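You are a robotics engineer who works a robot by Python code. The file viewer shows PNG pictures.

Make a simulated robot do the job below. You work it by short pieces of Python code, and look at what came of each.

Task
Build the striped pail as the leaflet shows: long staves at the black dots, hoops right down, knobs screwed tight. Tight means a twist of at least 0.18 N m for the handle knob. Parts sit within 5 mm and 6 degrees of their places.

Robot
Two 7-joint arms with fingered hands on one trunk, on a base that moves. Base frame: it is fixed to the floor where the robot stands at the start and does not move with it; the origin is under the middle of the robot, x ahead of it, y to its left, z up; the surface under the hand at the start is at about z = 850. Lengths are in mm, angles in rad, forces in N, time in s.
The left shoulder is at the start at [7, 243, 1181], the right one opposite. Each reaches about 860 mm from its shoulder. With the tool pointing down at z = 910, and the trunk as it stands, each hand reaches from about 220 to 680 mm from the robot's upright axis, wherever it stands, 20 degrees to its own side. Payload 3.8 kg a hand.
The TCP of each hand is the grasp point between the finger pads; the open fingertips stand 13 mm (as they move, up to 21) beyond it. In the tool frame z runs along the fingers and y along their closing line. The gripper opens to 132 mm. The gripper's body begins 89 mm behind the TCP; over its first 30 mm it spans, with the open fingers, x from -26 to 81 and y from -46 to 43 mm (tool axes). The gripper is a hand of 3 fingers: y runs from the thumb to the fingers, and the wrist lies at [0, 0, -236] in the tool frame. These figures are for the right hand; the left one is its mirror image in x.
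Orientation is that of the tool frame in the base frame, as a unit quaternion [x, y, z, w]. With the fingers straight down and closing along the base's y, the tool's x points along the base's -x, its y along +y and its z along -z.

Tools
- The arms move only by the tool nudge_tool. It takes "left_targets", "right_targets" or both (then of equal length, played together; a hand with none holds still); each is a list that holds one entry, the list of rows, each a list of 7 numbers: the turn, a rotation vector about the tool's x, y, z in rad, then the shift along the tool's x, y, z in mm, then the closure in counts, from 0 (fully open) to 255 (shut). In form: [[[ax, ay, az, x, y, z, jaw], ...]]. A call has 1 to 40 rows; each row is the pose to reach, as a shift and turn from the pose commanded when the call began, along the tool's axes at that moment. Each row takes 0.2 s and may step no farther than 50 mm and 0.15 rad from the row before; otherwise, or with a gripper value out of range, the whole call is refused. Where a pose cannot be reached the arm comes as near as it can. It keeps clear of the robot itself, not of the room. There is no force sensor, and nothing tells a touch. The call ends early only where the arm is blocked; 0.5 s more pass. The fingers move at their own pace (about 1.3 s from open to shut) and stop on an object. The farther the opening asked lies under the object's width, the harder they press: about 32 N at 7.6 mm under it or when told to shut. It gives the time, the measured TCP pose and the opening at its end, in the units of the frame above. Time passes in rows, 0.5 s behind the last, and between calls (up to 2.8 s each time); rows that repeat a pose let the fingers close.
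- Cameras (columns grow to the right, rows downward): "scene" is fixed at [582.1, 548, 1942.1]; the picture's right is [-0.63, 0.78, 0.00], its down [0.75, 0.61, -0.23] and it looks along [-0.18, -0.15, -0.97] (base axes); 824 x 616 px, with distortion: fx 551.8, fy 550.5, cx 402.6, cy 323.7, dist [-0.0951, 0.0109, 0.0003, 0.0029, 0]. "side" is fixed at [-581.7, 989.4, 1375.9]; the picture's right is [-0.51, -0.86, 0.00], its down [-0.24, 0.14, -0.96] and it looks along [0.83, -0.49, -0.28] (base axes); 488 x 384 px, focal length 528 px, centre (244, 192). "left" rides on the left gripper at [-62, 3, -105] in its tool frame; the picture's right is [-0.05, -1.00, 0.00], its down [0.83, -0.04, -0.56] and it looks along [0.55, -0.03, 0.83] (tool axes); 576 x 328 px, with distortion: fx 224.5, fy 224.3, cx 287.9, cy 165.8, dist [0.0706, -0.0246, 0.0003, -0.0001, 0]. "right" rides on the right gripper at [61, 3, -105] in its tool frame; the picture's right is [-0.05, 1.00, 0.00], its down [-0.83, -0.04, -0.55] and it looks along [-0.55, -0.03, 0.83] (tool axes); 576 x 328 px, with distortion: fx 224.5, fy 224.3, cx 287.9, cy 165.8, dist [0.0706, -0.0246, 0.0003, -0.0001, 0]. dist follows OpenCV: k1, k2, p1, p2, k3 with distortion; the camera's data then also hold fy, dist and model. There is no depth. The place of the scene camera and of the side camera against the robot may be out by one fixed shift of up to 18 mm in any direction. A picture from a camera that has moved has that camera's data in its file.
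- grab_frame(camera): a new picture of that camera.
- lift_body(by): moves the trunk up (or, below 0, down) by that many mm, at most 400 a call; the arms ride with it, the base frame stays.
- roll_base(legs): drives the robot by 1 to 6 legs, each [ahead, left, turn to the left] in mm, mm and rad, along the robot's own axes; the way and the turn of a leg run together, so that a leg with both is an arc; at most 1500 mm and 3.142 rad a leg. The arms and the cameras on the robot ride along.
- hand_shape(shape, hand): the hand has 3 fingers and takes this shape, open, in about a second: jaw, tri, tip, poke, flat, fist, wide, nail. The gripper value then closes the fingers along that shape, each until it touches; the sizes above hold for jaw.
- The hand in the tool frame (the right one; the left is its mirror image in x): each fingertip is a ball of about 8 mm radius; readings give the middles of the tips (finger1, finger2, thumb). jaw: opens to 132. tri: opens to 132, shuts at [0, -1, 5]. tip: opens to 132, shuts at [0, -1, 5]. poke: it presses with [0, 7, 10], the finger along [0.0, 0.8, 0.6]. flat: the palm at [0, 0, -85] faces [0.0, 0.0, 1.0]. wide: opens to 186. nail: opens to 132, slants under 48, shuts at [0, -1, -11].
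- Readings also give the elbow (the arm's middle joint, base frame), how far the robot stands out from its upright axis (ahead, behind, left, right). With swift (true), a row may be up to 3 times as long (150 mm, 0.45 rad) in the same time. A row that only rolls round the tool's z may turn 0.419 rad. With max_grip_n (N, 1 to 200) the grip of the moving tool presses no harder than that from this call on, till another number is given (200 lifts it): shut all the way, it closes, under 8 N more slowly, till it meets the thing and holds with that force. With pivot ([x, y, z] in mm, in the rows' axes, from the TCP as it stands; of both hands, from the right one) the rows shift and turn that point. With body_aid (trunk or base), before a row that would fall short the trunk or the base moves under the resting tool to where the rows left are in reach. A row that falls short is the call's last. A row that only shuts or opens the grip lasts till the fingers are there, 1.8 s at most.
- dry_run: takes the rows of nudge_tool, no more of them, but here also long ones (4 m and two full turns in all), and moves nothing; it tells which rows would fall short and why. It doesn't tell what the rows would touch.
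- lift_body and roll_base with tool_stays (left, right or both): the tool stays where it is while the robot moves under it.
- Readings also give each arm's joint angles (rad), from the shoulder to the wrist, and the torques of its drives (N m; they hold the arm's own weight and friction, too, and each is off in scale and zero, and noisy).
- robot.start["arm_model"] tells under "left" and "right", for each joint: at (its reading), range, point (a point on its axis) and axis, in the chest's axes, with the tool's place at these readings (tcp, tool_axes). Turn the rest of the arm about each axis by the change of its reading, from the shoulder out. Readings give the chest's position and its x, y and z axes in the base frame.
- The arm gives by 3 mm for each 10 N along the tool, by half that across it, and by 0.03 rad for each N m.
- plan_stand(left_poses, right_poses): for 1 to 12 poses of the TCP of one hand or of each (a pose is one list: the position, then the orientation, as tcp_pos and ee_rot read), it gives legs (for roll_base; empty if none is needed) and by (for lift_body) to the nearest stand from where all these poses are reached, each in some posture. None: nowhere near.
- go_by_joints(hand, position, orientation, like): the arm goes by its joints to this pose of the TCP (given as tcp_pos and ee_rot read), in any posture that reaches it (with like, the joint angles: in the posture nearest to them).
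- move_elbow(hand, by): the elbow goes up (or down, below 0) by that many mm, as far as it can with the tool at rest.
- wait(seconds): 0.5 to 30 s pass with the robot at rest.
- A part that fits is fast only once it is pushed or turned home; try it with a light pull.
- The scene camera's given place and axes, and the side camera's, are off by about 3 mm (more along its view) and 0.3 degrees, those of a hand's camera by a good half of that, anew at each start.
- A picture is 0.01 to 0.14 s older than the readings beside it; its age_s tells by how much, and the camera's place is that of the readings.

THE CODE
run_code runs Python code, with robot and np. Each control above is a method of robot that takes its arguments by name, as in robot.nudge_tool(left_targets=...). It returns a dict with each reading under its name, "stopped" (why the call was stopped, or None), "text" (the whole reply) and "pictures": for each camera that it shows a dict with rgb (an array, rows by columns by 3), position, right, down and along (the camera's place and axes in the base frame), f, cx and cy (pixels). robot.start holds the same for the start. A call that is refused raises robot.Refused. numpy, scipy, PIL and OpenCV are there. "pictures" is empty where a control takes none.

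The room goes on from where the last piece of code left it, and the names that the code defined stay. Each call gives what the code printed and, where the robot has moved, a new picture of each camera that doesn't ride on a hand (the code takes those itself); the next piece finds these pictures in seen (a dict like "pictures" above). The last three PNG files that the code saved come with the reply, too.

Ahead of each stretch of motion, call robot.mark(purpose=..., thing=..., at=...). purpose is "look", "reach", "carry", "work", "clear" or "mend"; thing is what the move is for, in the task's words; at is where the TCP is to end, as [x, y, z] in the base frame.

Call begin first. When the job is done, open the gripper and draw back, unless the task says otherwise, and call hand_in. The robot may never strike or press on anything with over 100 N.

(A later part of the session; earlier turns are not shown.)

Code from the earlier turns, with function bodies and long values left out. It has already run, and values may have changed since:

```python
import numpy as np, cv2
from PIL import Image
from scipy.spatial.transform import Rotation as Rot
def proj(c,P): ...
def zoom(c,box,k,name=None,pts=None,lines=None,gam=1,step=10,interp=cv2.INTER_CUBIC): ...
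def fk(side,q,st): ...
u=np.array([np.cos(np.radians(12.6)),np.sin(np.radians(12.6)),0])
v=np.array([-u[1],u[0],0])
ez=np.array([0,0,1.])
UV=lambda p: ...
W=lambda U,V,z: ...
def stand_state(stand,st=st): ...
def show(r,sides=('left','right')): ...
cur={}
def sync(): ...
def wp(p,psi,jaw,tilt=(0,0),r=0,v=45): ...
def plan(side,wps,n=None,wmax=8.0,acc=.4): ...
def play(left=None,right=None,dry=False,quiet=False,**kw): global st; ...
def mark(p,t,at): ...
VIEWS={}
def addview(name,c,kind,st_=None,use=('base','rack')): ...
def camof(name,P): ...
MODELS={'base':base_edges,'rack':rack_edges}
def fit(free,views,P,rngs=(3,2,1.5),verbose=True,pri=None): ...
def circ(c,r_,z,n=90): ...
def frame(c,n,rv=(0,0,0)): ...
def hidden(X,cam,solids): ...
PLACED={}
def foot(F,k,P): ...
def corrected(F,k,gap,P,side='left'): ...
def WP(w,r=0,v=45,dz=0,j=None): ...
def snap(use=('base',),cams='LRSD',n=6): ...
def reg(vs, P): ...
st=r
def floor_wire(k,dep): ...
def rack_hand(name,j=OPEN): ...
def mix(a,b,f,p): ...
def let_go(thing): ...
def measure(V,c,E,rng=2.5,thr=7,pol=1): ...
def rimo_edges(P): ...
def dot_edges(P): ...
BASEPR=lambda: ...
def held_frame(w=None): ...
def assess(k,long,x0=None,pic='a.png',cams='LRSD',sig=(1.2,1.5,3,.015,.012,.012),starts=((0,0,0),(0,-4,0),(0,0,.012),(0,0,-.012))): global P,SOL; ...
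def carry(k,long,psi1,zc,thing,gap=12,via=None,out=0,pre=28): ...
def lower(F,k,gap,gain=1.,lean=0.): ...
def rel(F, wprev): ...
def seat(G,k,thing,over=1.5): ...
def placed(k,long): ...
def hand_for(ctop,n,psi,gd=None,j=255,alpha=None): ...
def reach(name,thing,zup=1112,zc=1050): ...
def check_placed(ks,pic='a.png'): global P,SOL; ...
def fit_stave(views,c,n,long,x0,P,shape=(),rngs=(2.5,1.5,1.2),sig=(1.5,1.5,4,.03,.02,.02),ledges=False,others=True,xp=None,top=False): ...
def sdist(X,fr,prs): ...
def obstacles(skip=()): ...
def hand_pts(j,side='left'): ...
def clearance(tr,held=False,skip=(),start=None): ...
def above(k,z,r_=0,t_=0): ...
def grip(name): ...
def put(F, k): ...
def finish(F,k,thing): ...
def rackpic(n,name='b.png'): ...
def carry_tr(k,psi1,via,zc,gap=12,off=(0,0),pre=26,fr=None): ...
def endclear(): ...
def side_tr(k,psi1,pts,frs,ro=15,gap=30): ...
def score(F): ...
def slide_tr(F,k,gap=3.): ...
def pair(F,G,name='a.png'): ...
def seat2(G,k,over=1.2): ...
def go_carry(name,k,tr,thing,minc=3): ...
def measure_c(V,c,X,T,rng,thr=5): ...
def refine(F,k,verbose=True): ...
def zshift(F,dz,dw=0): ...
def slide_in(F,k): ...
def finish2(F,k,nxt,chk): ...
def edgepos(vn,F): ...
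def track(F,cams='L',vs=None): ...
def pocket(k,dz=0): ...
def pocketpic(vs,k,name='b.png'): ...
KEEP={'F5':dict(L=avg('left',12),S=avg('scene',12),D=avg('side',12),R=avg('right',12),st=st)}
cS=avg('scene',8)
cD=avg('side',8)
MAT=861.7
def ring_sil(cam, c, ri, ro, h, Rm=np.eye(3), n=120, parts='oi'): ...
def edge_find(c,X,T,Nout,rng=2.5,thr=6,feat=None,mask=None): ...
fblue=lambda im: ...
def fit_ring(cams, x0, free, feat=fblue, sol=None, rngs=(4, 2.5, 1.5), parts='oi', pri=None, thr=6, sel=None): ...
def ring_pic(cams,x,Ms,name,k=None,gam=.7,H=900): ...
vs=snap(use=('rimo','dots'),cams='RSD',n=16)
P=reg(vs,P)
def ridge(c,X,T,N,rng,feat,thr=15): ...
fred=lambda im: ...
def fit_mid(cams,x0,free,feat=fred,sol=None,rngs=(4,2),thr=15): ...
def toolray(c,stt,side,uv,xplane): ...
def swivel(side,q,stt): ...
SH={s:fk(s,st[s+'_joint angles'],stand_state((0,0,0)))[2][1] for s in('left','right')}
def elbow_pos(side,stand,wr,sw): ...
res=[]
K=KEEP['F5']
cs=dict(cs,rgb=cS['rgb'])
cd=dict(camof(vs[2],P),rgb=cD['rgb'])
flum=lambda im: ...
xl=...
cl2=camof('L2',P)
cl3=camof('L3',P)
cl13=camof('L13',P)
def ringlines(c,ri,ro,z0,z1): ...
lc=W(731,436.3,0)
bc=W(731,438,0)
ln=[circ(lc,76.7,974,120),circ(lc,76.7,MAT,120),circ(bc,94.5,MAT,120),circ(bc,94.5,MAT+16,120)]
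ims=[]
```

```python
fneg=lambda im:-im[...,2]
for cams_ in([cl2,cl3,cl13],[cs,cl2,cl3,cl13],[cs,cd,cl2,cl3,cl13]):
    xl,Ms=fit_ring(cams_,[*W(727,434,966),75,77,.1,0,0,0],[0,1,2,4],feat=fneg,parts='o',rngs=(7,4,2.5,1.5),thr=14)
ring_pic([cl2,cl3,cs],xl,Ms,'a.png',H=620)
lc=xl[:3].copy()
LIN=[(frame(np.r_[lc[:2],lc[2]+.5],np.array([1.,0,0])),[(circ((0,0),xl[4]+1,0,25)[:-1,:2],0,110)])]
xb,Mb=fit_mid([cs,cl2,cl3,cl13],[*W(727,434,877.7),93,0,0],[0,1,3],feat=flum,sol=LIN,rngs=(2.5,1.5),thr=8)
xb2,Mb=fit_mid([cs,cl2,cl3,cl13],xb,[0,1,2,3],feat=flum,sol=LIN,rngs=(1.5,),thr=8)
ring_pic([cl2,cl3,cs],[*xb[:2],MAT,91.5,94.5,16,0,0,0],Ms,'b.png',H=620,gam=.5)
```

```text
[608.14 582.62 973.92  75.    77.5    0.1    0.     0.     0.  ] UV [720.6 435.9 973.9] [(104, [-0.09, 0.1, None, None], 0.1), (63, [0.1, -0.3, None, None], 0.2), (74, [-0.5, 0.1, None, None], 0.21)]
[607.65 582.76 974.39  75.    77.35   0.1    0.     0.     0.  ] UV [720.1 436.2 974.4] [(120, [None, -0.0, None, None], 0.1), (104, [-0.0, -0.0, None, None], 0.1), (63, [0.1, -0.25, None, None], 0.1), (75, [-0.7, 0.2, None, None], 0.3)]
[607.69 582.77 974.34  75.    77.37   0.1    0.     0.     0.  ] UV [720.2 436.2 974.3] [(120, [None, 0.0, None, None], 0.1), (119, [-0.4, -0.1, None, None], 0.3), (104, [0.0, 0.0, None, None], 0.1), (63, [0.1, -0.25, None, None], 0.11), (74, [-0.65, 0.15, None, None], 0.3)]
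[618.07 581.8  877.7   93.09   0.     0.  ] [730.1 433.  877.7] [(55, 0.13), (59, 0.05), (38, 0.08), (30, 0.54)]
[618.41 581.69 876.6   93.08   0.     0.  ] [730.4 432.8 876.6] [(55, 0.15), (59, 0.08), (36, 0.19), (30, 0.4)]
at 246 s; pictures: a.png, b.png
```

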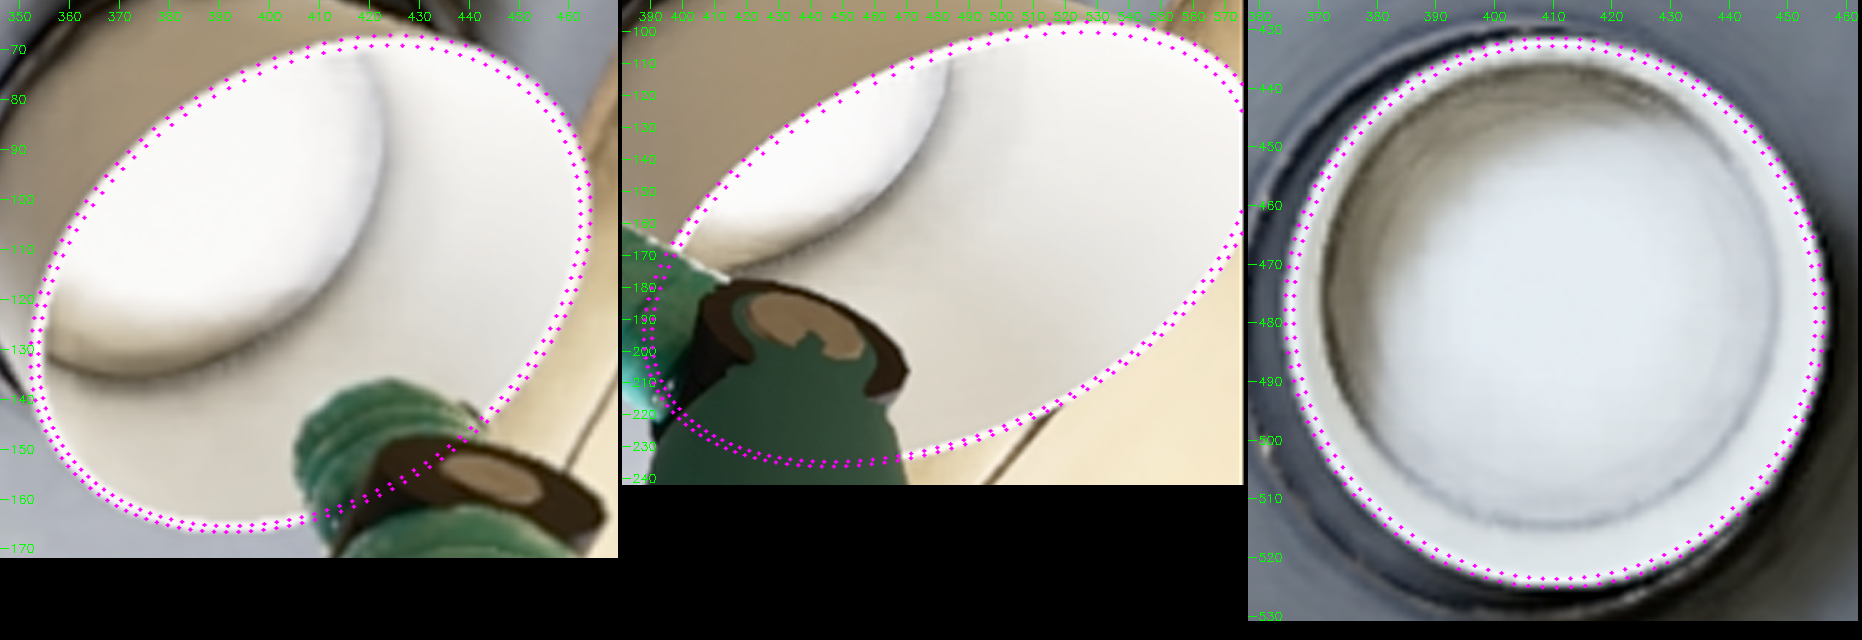

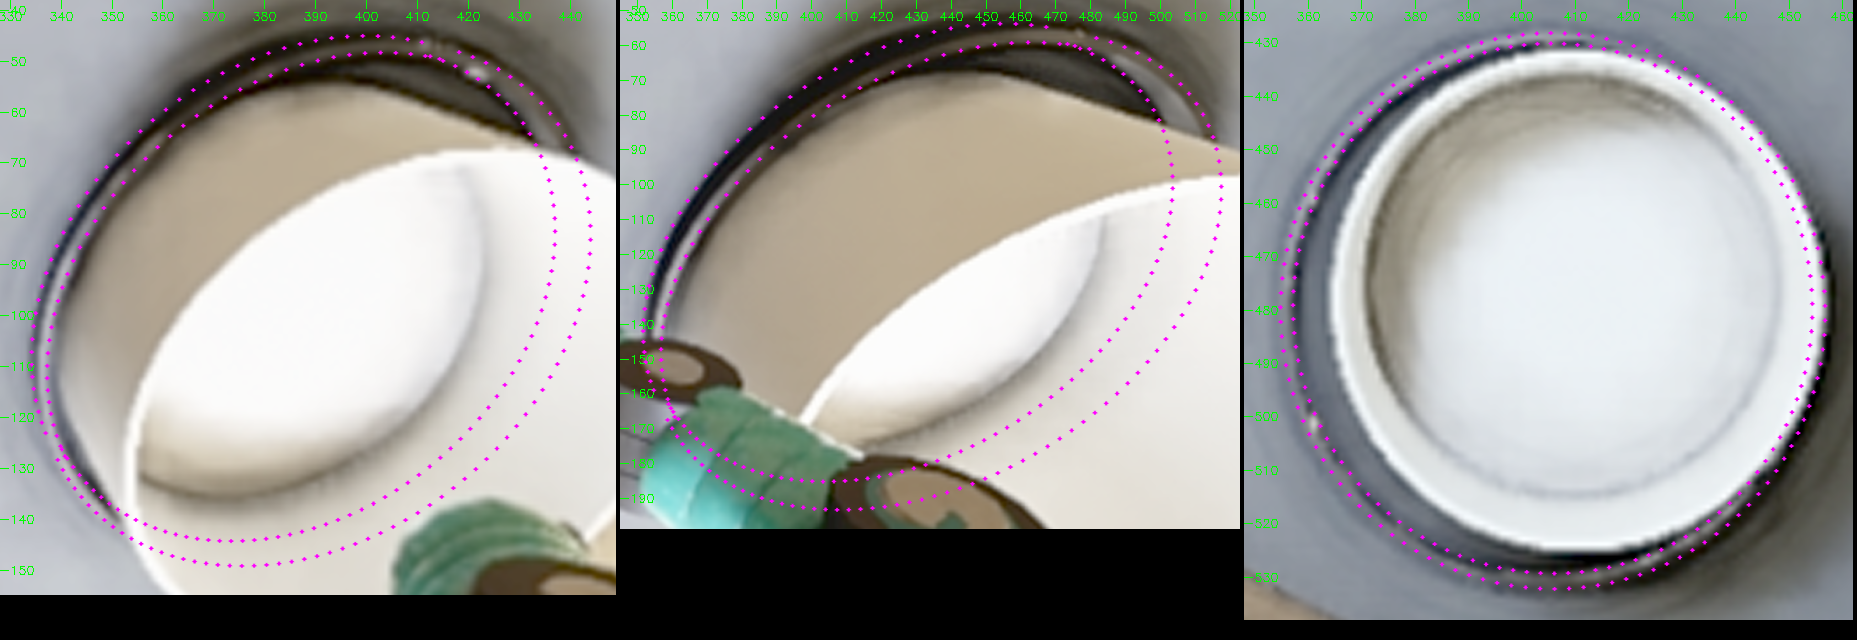

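```python
COP=np.array([511.56,-25.93,MAT]); BLK=np.r_[xb[:2],MAT]; LINER=xl[:3].copy()
let_go('light stave'); placed(3,False)
a=cur['left'].copy(); b=cur['right'].copy(); JS=201
trl=plan('left',[WP(a,dz=40,v=30,r=10),wp(np.r_[a[:2],1115],20,JS,v=36)])
trr=plan('right',[wp(W(565,-45,1115),175,110)],n=len(trl))
trl=plan('left',[WP(a,dz=40,v=30,r=10),wp(np.r_[a[:2],1115],20,JS,v=36)],n=len(trr))
t=play(left=trl,right=trr,dry=True); print(len(trl),len(trr),t.split('\n')[0])
if t.startswith('every'):
    mark('reach','copper hoop',trr[-1]); play(left=trl,right=trr)
    print(swivel('right',st['right_joint angles'],st))
```

```text
8 8 every row is in reach
8 rows
t 249.1 stopped None base [8.5, 109.7, 0.262] chest [-9.4, 107.4, 1183.3]
left UV [ 514.   177.8 1115.4] err [0.8 0.4 0.4] rot [0.09 0.13 0.04] open 27.3 elbow [ 347.1  419.  1292.5] q [1.868, 0.682, -1.222, 1.361, -1.333, 1.749, -0.375]
right UV [ 566.1  -46.2 1114.4] err [ 1.3 -0.9 -0.6] rot [-0.   -0.11  0.07] open 78.5 elbow [ 324.3 -222.4 1378. ] q [2.192, 0.909, -1.944, 1.325, -0.929, 1.421, -0.552]
(np.float64(55.01972055809409), np.float64(525.3995576840241), np.float64(166.9763297261015))
at 249 s; pictures: scene, side
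```

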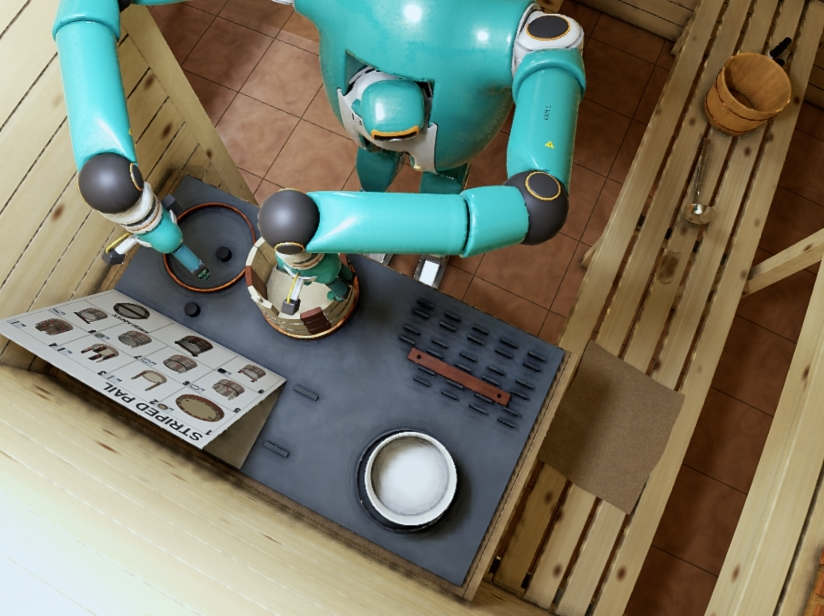

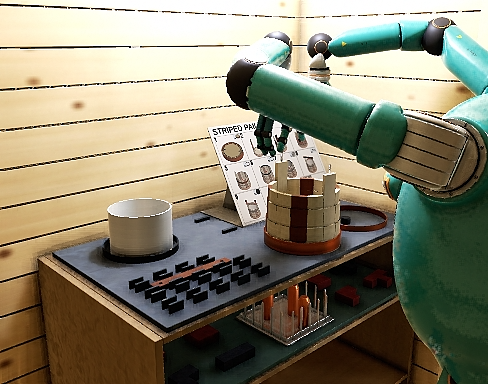

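```python
vsA=snap(use=('rimo','dots'),cams='LRSD',n=16); SOL=list(PLACED.values()); P=reg(vsA,P)
print([[round(P['v%s_%d'%(n_,i)]*(1 if i<3 else 1000),2) for i in range(6)] for n_ in vsA[:2]])
for n_,f_ in zip(vsA[:2],'ab'): Image.fromarray(VIEWS[n_]['c']['rgb']).resize((1728,984),Image.BICUBIC).save(f_+'.png')
```

```text
[[np.float64(-0.27), np.float64(-0.19), np.float64(0.08), np.float64(-0.27), np.float64(0.35), np.float64(-0.11)], [np.float64(0.83), np.float64(-0.19), np.float64(-0.13), np.float64(-0.29), np.float64(-1.02), np.float64(-0.28)]]
at 249 s; pictures: a.png, b.png
```

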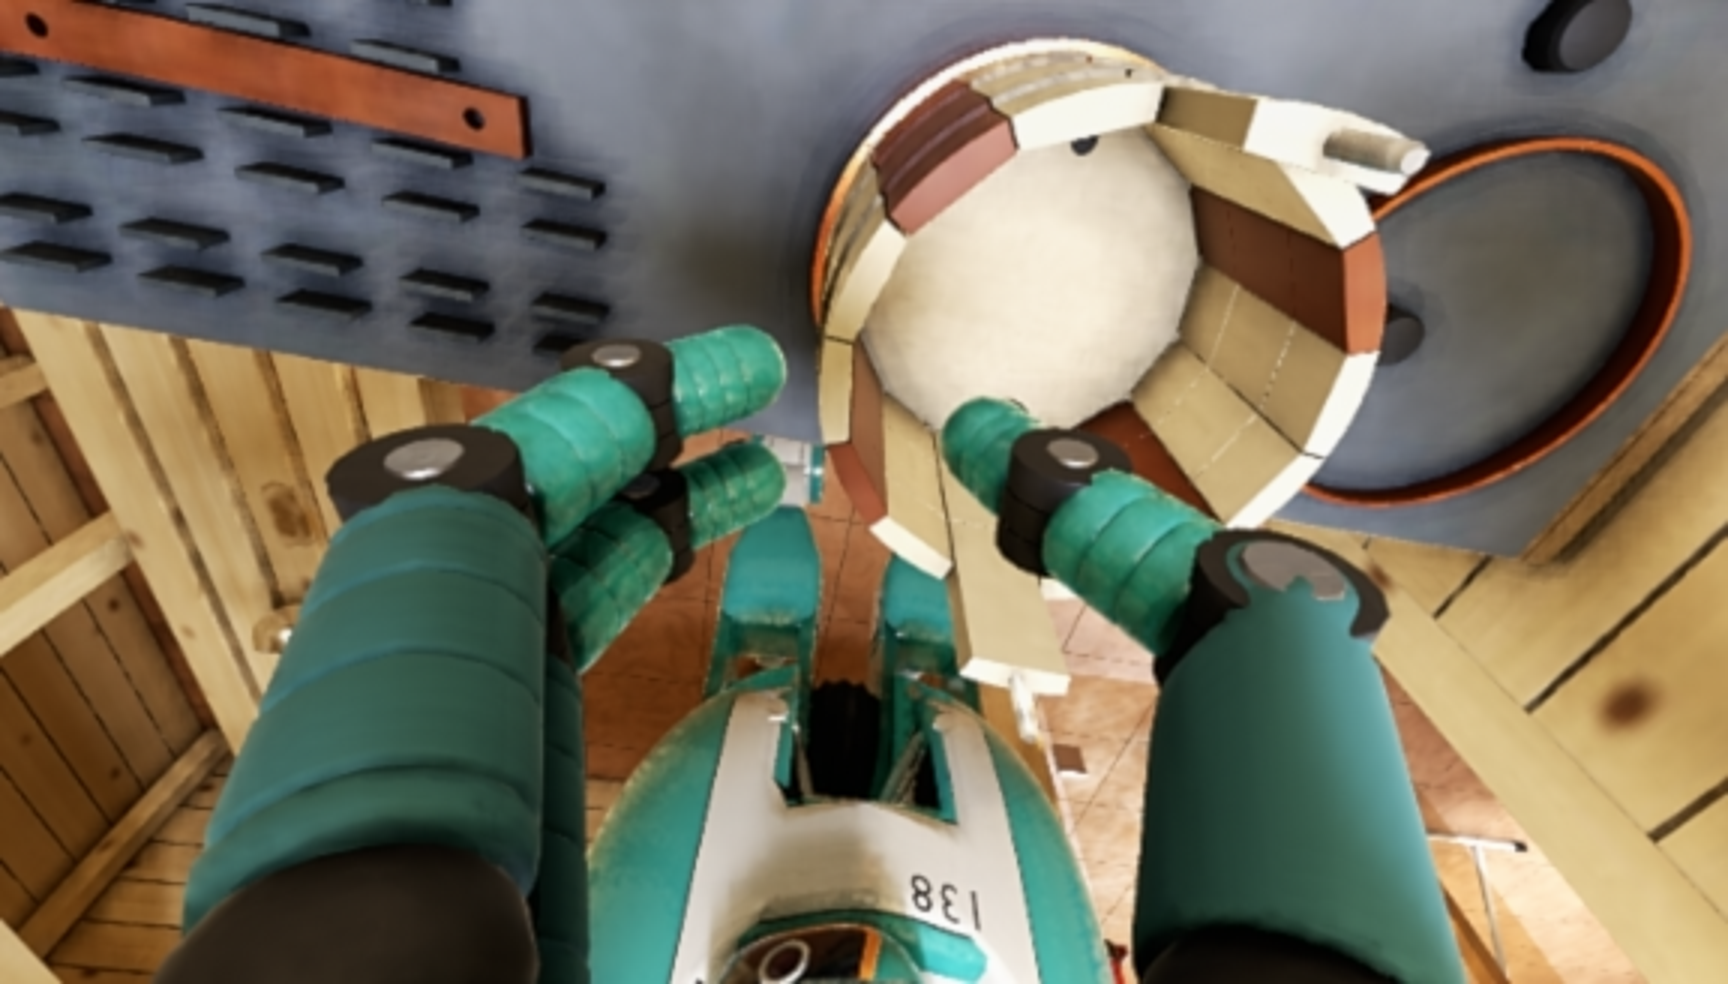

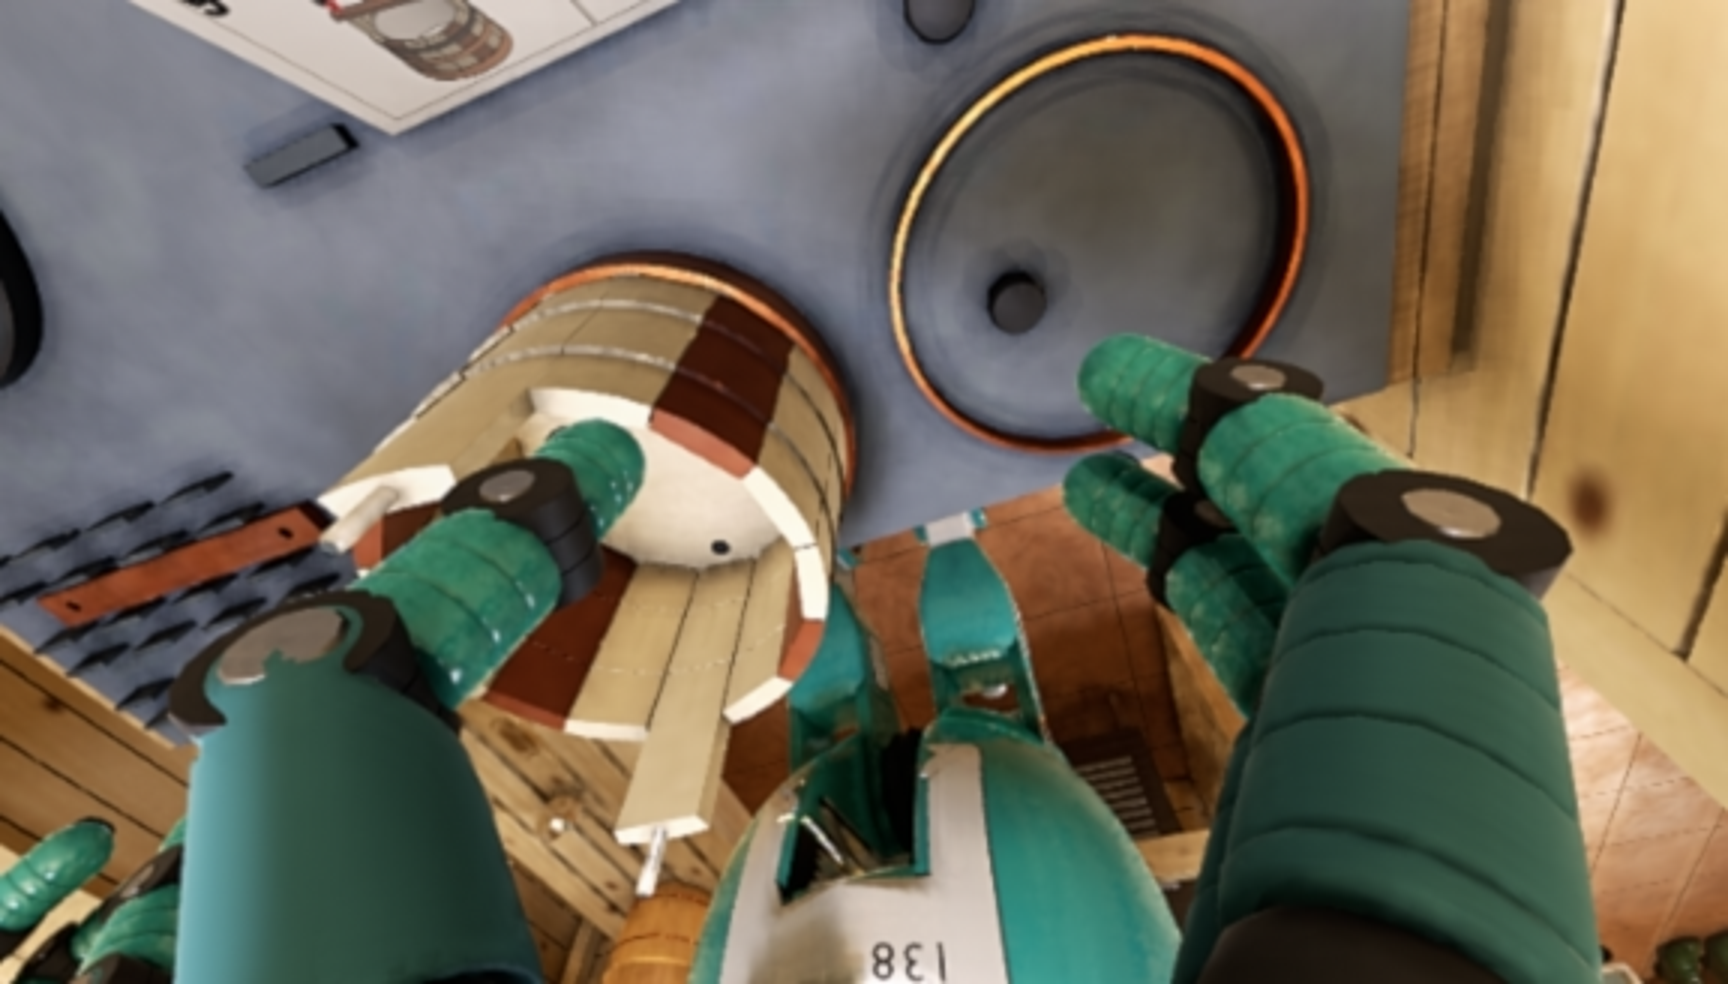

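```python
ZT=P['bz']+P['L']-24.2; BC=np.array([P['bx'],P['by'],0])
def top_edges(k,ro=91.3,ri=80.2,z=None,bc=None):
    bc=BC if bc is None else bc
    z=(ZT if z is None else z)+(50 if k in(0,7) else 0); a0=np.radians(P['byaw']+k*360/14); a=a0+np.radians(np.linspace(-9.5,9.5,9))
    N=np.c_[np.cos(a),np.sin(a),0*a]; T=np.c_[-np.sin(a),np.cos(a),0*a]; n=np.array([np.cos(a0),np.sin(a0),0]); t=np.array([-n[1],n[0],0])
    return (bc+N*ro+ez*z,T,N),(bc+n*ri+np.linspace(-13,13,9)[:,None]*t+ez*z,np.tile(t,(9,1)),np.tile(-n,(9,1)))
for n_ in vsA[:3]:
    c=camof(n_,P); row=[]
    for k in range(14):
        o=[]
        for X,T,N in top_edges(k):
            ok,q,nv=edge_find(c,X,T,N,2.,8,lambda im:-im[...,0]*.5-im[...,2]*.5)
            ok&=~hidden(X+ez*.5,c['position'],SOL)
            d=((q-proj(c,X))*nv).sum(1)/((proj(c,X+N*.5)-proj(c,X-N*.5))*nv).sum(1)
            o.append(round(float(np.median(d[ok])),1) if ok.sum()>4 else None)
        row.append((k,*o))
    print(n_,row)
Image.fromarray(np.hstack([zoom(VIEWS[vsA[0]]['c'],(262,8,362,108),9),zoom(VIEWS[vsA[1]]['c'],(200,80,300,180),9)])).save('a.png')
Image.fromarray(np.hstack([zoom(VIEWS[vsA[2]]['c'],(235,205,365,345),6.43),zoom(VIEWS[vsA[3]]['c'],(255,160,355,260),9)[:900]])).save('b.png')
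```

```text
L83 [(0, -0.2, 0.1), (1, 0.1, -0.4), (2, -0.5, None), (3, -0.7, 0.4), (4, -0.4, 0.2), (5, None, 0.0), (6, None, 0.4), (7, -0.9, 1.3), (8, None, None), (9, None, None), (10, -0.1, 0.7), (11, 0.0, 0.2), (12, -0.2, 0.0), (13, None, 0.2)]
R83 [(0, -0.7, 0.7), (1, None, None), (2, None, -0.1), (3, None, None), (4, None, None), (5, None, 0.4), (6, 0.4, 0.0), (7, 0.2, 0.6), (8, 0.3, 0.2), (9, None, -0.4), (10, None, 0.4), (11, 0.0, 0.0), (12, -0.2, None), (13, -0.7, None)]
S83 [(0, -0.8, 0.8), (1, -0.2, -1.8), (2, -0.7, None), (3, -0.7, None), (4, None, None), (5, None, None), (6, None, None), (7, None, None), (8, None, None), (9, None, None), (10, -0.2, 0.6), (11, -0.2, 0.0), (12, -0.7, -0.2), (13, -0.5, 1.0)]
at 249 s; pictures: a.png, b.png
```

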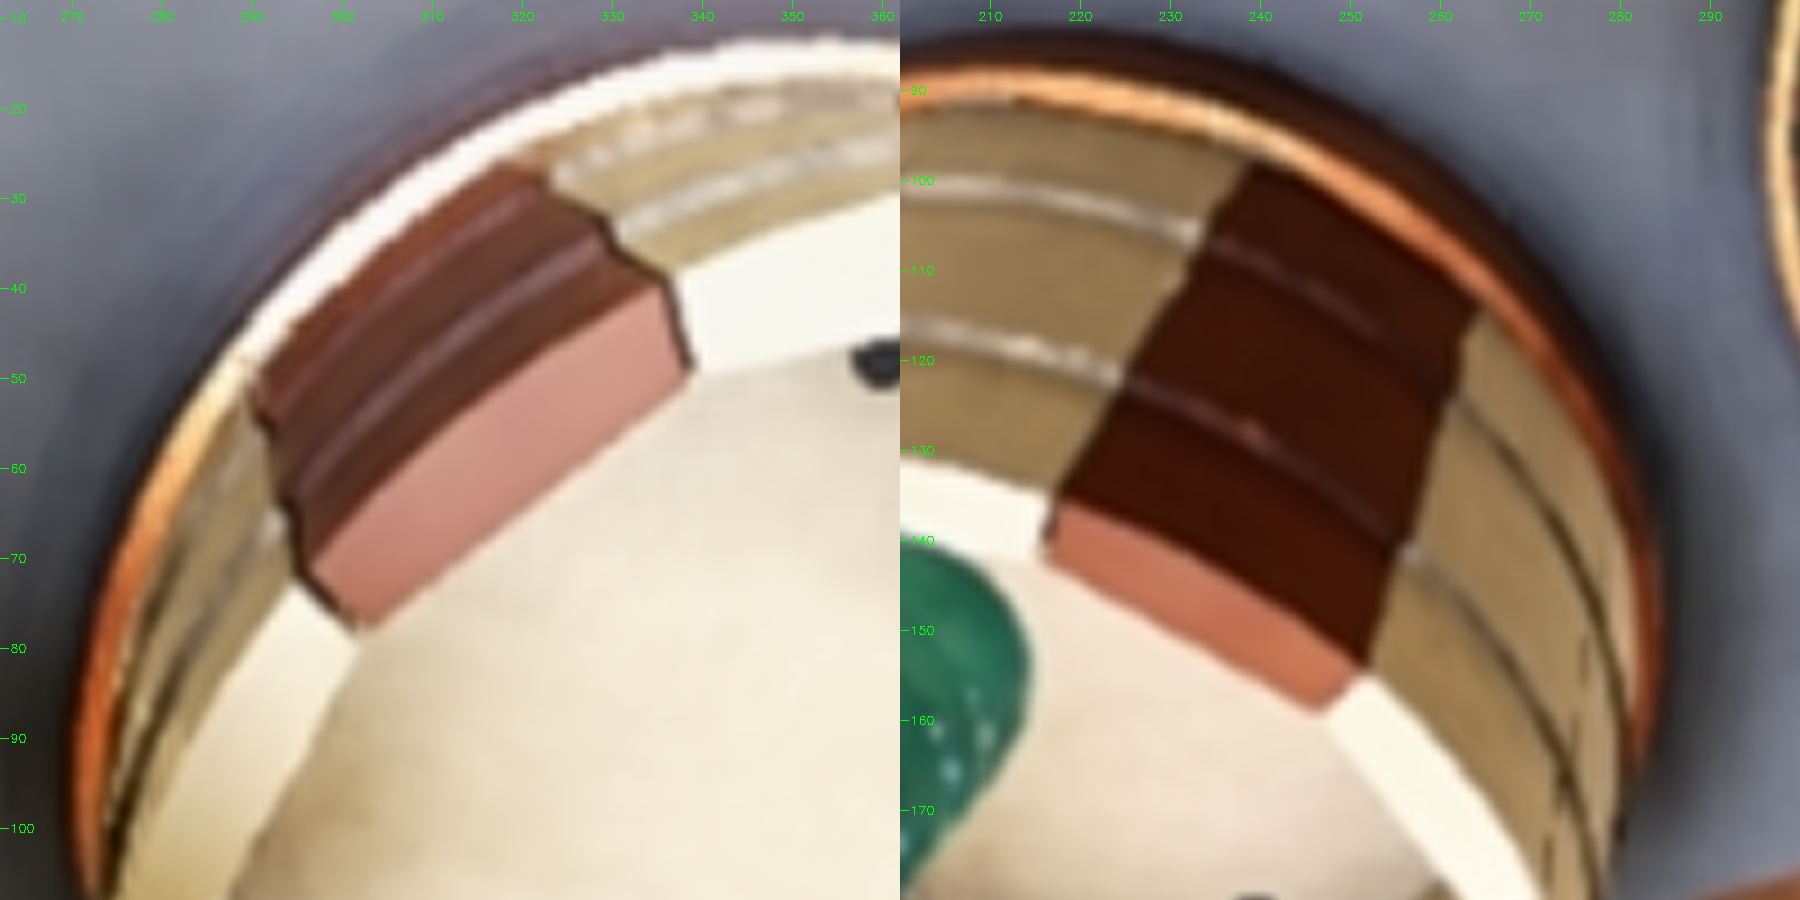

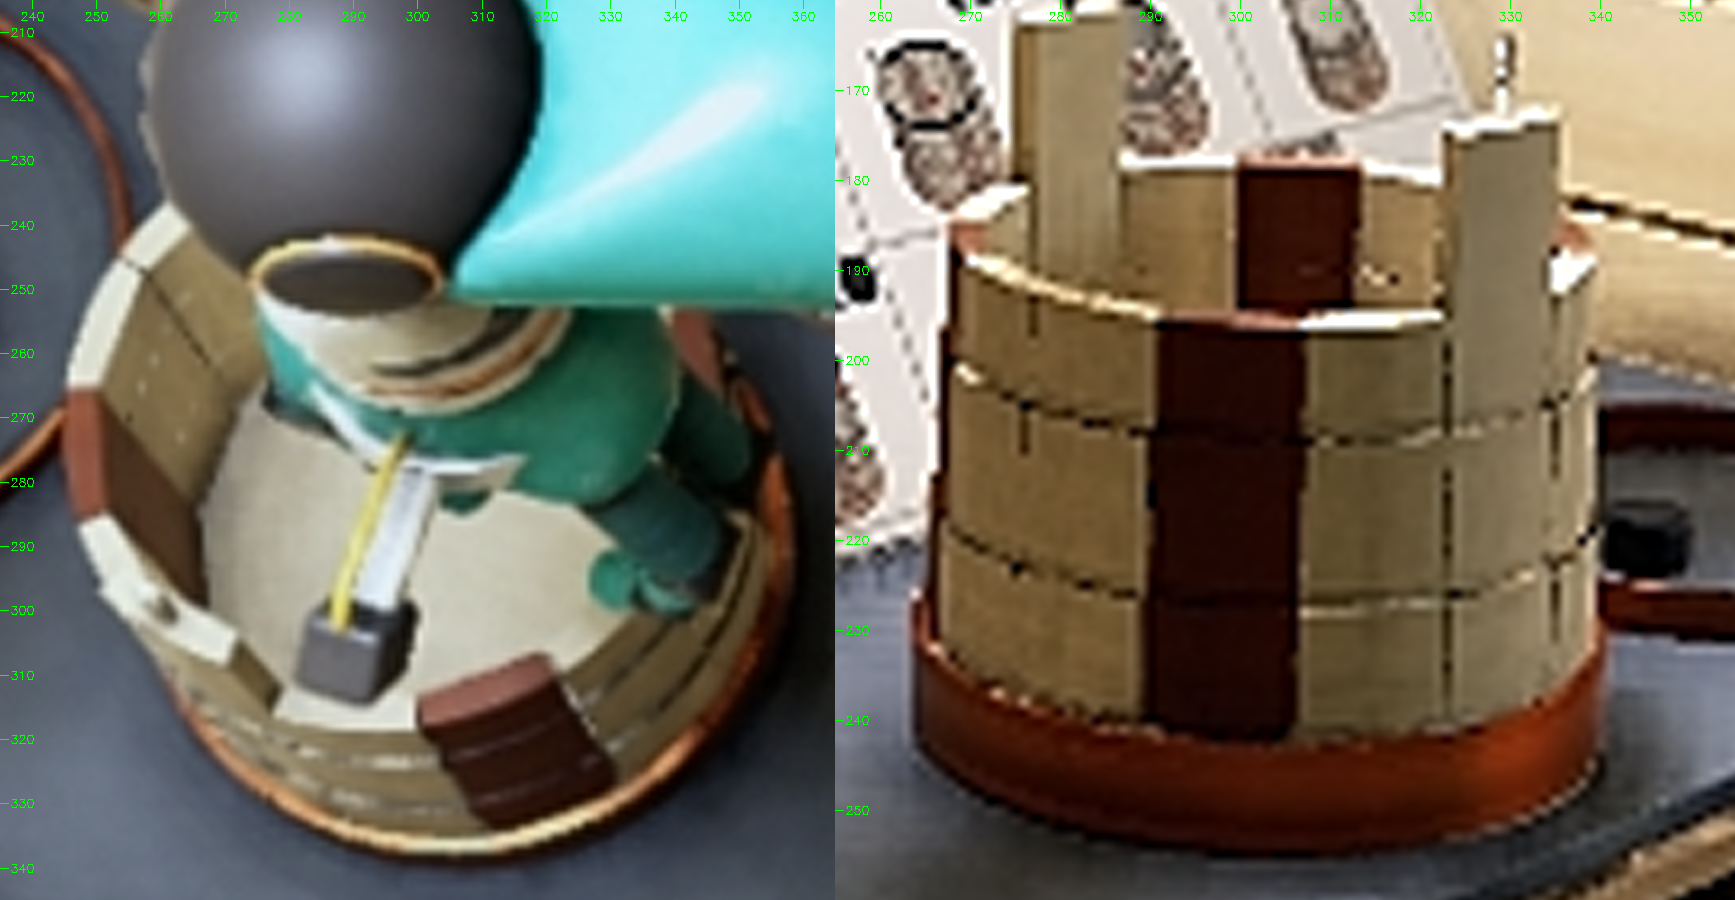

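```python
def leg_to(Us,Vs,hdeg):
    x,y,h=st['robot x, y, heading']; d=W(Us,Vs,0)[:2]-[x,y]; d=np.array([[np.cos(h),np.sin(h)],[-np.sin(h),np.cos(h)]])@d; th=np.radians(hdeg)-h
    Vm=np.eye(2) if abs(th)<1e-4 else np.array([[np.sin(th),-(1-np.cos(th))],[1-np.cos(th),np.sin(th)]])/th
    return [float(z) for z in np.r_[np.linalg.solve(Vm,d),th]]
def roll(legs,**kw):
    global st
    x0,y0,h0=st['robot x, y, heading']; r=robot.roll_base(legs=legs,**kw); x1,y1,h1=r['robot x, y, heading']
    Rz=Rot.from_euler('z',h1-h0)
    for s in cur:
        w=cur[s]
        if kw.get('tool_stays') not in(s,'both'):
            w[:3]=Rz.apply(w[:3]-[x0,y0,0])+[x1,y1,0]; w[3]+=np.degrees(h1-h0); w[4:6]=Rz.apply([w[4],w[5],0])[:2]
    sync(); st=r; show(r); return r
lg=leg_to(48,180,-5); print(lg)
mark('reach','copper hoop',W(500,-140,1115))
r=roll([lg]); print(UV(np.r_[r['robot x, y, heading'][:2],0]), r['text'][:300])
```

```text
[5.78053812999863, 76.61361077499824, -0.3492664625997165]
t 250.7 stopped None base [8.0, 184.0, -0.082] chest [-12.1, 187.4, 1183.3]
left UV [ 522.8   81.3 1114.8] err [-1.6 -2.9 -0.2] rot [ 0.23  0.   -0.18] open 27.3 elbow [ 451.   365.5 1291.7] q [1.868, 0.682, -1.222, 1.361, -1.333, 1.749, -0.377]
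right UV [ 495.1 -146.8 1114.1] err [-2.9 -4.3 -0.9] rot [-0.05 -0.22 -0.25] open 74.3 elbow [ 208.6 -229.8 1378.1] q [2.19, 0.909, -1.944, 1.325, -0.927, 1.421, -0.55]
[ 47.9 177.8   0. ] clock: 250.7
left_tcp_pos: [492.5, 193.4, 1114.8]
left_ee_rot: [-0.001, 1.0, 0.002, 0.0]
left_opening: 27.3
left_shape: jaw
left_fingertips: [[-12.3, 22.2, 6.7], [12.2, 22.1, 5.8], [0.3, -24.0, 4.2]]
left_joint angles: [1.868, 0.682, -1.222, 1.361, -1.333, 1.749, -0.377]
left_joint torques: [16.1, 6
at 251 s; pictures: scene, side
```

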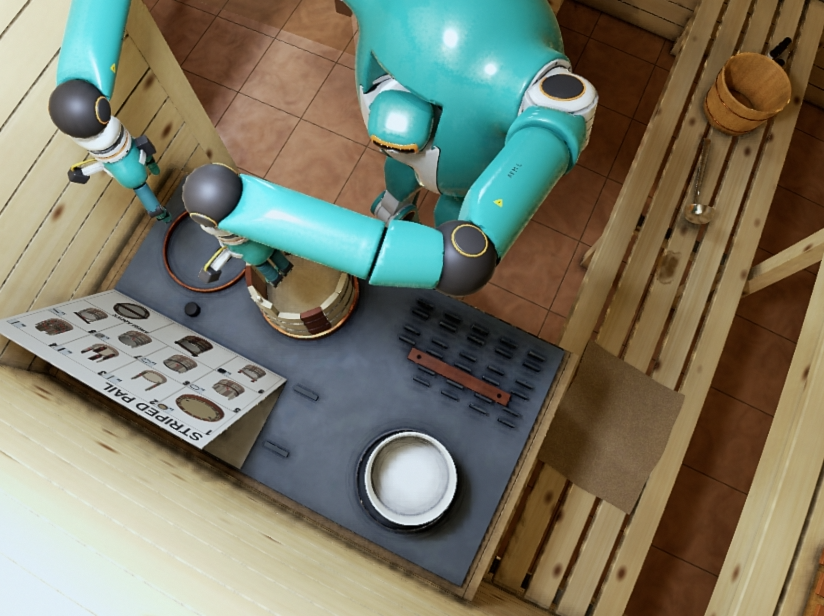

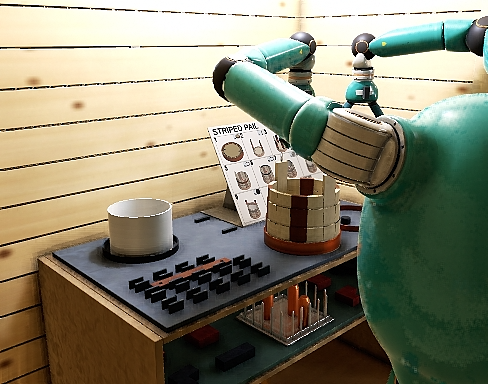

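```python
def tops_model(P):
    out=[]
    for k in range(14):
        for X,T,N in top_edges(k,ro=90.85,ri=80.2,bc=np.array([P['bx'],P['by'],0])): out.append((X,T,-N))
    return [np.concatenate(x) for x in zip(*out)]
MODELS['tops']=tops_model
def reg_loose(vn,sp=4.,sr=.004,rngs=(5,3,1.5)):
    global P
    free=['v%s_%d'%(vn,i) for i in range(6)]
    for k in free: P.setdefault(k,0.)
    P=fit(free+['NOVIEW'],[vn],P,rngs=rngs,pri={k:(0,sp if i<3 else sr) for i,k in enumerate(free)})
    s='left' if vn[0]=='L' else 'right'; c0=camof(vn,{**P,**{k:0 for k in free}}); dp=np.array([P[k] for k in free]); tcp=np.array(st[s+'_tcp_pos'])
    true=tcp+dp[:3]+np.cross(dp[3:],tcp-c0['position']); print(vn,dp[:3].round(2),np.degrees(dp[3:]).round(2),'tcp true-read',(true-tcp).round(2),'true-cmd',(true-cur[s][:3]).round(2)); return true
vsB=snap(use=('rimo','dots','tops'),cams='LRSD',n=12)
tl=reg_loose(vsB[0],sr=.002); tr_=reg_loose(vsB[1],sr=.002)
for n_ in vsB[:2]: fit_mid([camof(n_,P)],[*COP[:2],877.7,95.5,0,0],[0,1],sol=SOL)
Image.fromarray(np.vstack([zoom(camof(n_,P),(0,0,576,328),2.5,lines=[circ(COP,95.5,877.7),circ(BC,100,P['bz'])]) for n_ in vsB[:2]])).save('a.png')
```

```text
L84 rimo 16 med|d| 0.12
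L84 dots 12 med|d| 0.07
L84 tops 149 med|d| 0.28
L84 [ 0.32  0.28 -0.41] [0.01 0.04 0.03] tcp true-read [ 0.25  0.26 -0.37] true-cmd [-1.39 -2.63 -0.57]
R84 rimo 21 med|d| 0.12
R84 dots 0 med|d| None
R84 tops 131 med|d| 0.15
R84 [2.12 0.23 1.11] [-0.03  0.16 -0.01] tcp true-read [1.84 0.18 1.24] true-cmd [-1.04 -4.13  0.34]
[511.37 -26.38 877.7   95.5    0.     0.  ] [ 493.3 -137.3  877.7] [(85, 0.19)]
[511.5  -26.83 877.7   95.5    0.     0.  ] [ 493.3 -137.8  877.7] [(95, 0.14)]
at 251 s; pictures: a.png
```

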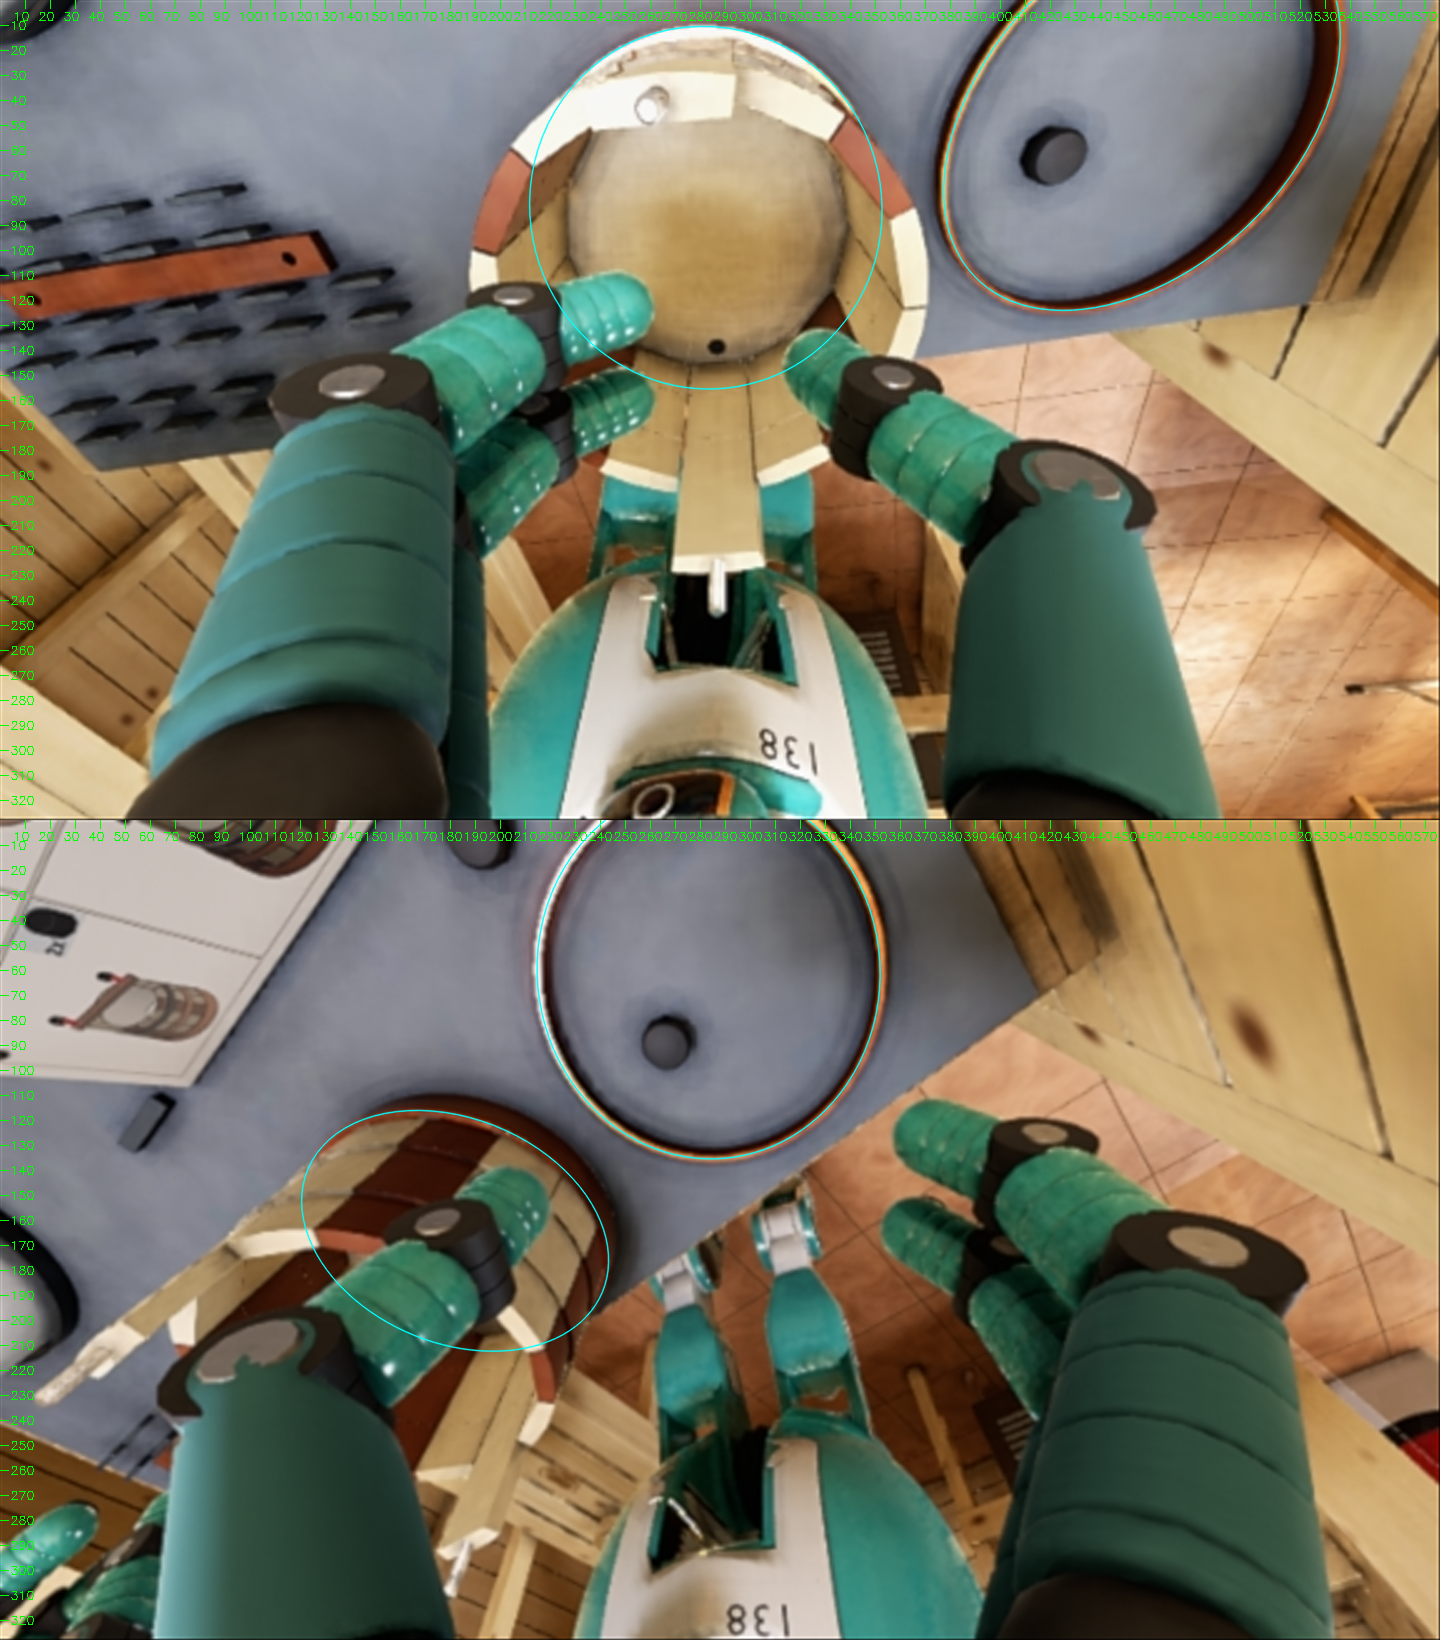

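```python
cur['left'][:3]+=[-1.9,-2.8,0]; cur['right'][:3]+=[-1.6,-4.0,0]; cur['left'][3]-=.25; cur['right'][3]-=.25; sync()
COP=np.array([511.5,-26.3,MAT])
def nphi(phi): return np.cos(np.radians(phi))*u+np.sin(np.radians(phi))*v
def both_at(c,phi,rt,z,j,flip=0):
    n_=nphi(phi); c=np.r_[c[:2],z]
    return np.r_[c+n_*rt,phi+12.6-90+flip,0,0,j],np.r_[c-n_*rt,phi+12.6+90-flip,0,0,j]
RT=104.3-22.1; ZG=MAT+11.5+5.8
gl,gr=both_at(COP,138,RT+6,ZG,JS)
a=cur['left'].copy(); b=cur['right'].copy()
wl=[WP(mix(a,gl,.75,W(445,-62,1110)),r=30),WP(mix(a,gl,1,np.r_[gl[:2]-v[:2]*6,1030]),r=25),WP(gl,dz=40,r=10),WP(gl,v=22)]
wr=[WP(mix(b,gr,.6,np.r_[gr[:2],1085]),r=35),WP(mix(b,gr,1,np.r_[gr[:2],990]),r=20),WP(gr,dz=40,r=10),WP(gr,v=22)]
n_=max(len(plan('left',wl)),len(plan('right',wr))); trl=plan('left',wl,n=n_); trr=plan('right',wr,n=n_)
t=play(left=trl,right=trr,dry=True); print(n_,t)
x,y,h=st['robot x, y, heading']; stand=(*UV(np.array([x,y,0]))[:2],np.degrees(h))
for wl_,wr_ in zip(trl,trr): print(UV(wl_[:3]),UV(wr_[:3]),round(np.linalg.norm((wl_-wr_)[:2])),UV(elbow_pos('right',stand,wr_[:3]+ez*236,70)[1]))
```

```text
17 every row is in reach
left fingertips at the last pose, as now bent (base frame): [[422.0, 40.0, 873.0], [410.0, 19.0, 873.0], [455.0, 7.0, 875.0]]
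right fingertips at the last pose, as now bent (base frame): [[633.0, -80.0, 874.0], [621.0, -101.0, 874.0], [548.0, -46.0, 874.0]]
[ 520.7   77.9 1114.9] [ 498.2 -148.2 1114.1] 227 [ 218.2 -252.4 1337.9]
[ 514.9   67.2 1114.5] [ 503.6 -152.5 1111.6] 220 [ 221.4 -250.6 1335.1]
[ 505.2   49.3 1113.9] [ 512.3 -159.4 1107.4] 209 [ 226.8 -247.3 1330.6]
[ 493.7   28.1 1113.1] [ 521.7 -166.8 1102.9] 197 [ 232.9 -243.2 1325.5]
[ 482.2    6.8 1112.4] [ 531.  -174.2 1098.4] 187 [ 239.4 -238.4 1320.1]
[ 470.7  -14.4 1111.7] [ 540.1 -181.3 1093.4] 181 [ 246.  -233.1 1314.2]
[ 459.2  -35.7 1110.9] [ 547.9 -187.5 1086.2] 176 [ 252.1 -228.3 1307.6]
[ 448.4  -55.2 1104.9] [ 554.2 -192.4 1076.1] 173 [ 257.2 -224.9 1300.2]
[ 439.2  -69.5 1083. ] [ 558.1 -195.6 1061.9] 173 [ 260.6 -224.  1291.9]
[ 431.7  -79.3 1047.4] [ 559.  -196.3 1042.1] 173 [ 261.6 -226.7 1282.5]
[ 428.   -83.1 1010.1] [ 559.  -196.3 1020.8] 173 [ 262.3 -229.6 1272.5]
[427.9 -81.1 972.3] [ 559.  -196.3  997.6] 174 [ 263.4 -231.7 1261. ]
[427.9 -79.1 934.5] [ 559.  -196.3  956. ] 176 [ 266.  -232.7 1239.4]
[427.9 -78.2 907. ] [ 559.  -196.3  915.8] 176 [ 269.2 -230.4 1217.1]
[427.9 -78.2 891.4] [ 559.  -196.3  895.2] 176 [ 271.  -227.8 1205.2]
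[427.9 -78.2 882.1] [ 559.  -196.3  883.1] 176 [ 272.1 -225.8 1197.9]
[427.9 -78.2 879. ] [ 559.  -196.3  879. ] 176 [ 272.5 -225.1 1195.5]
at 251 s; pictures: scene, side
```

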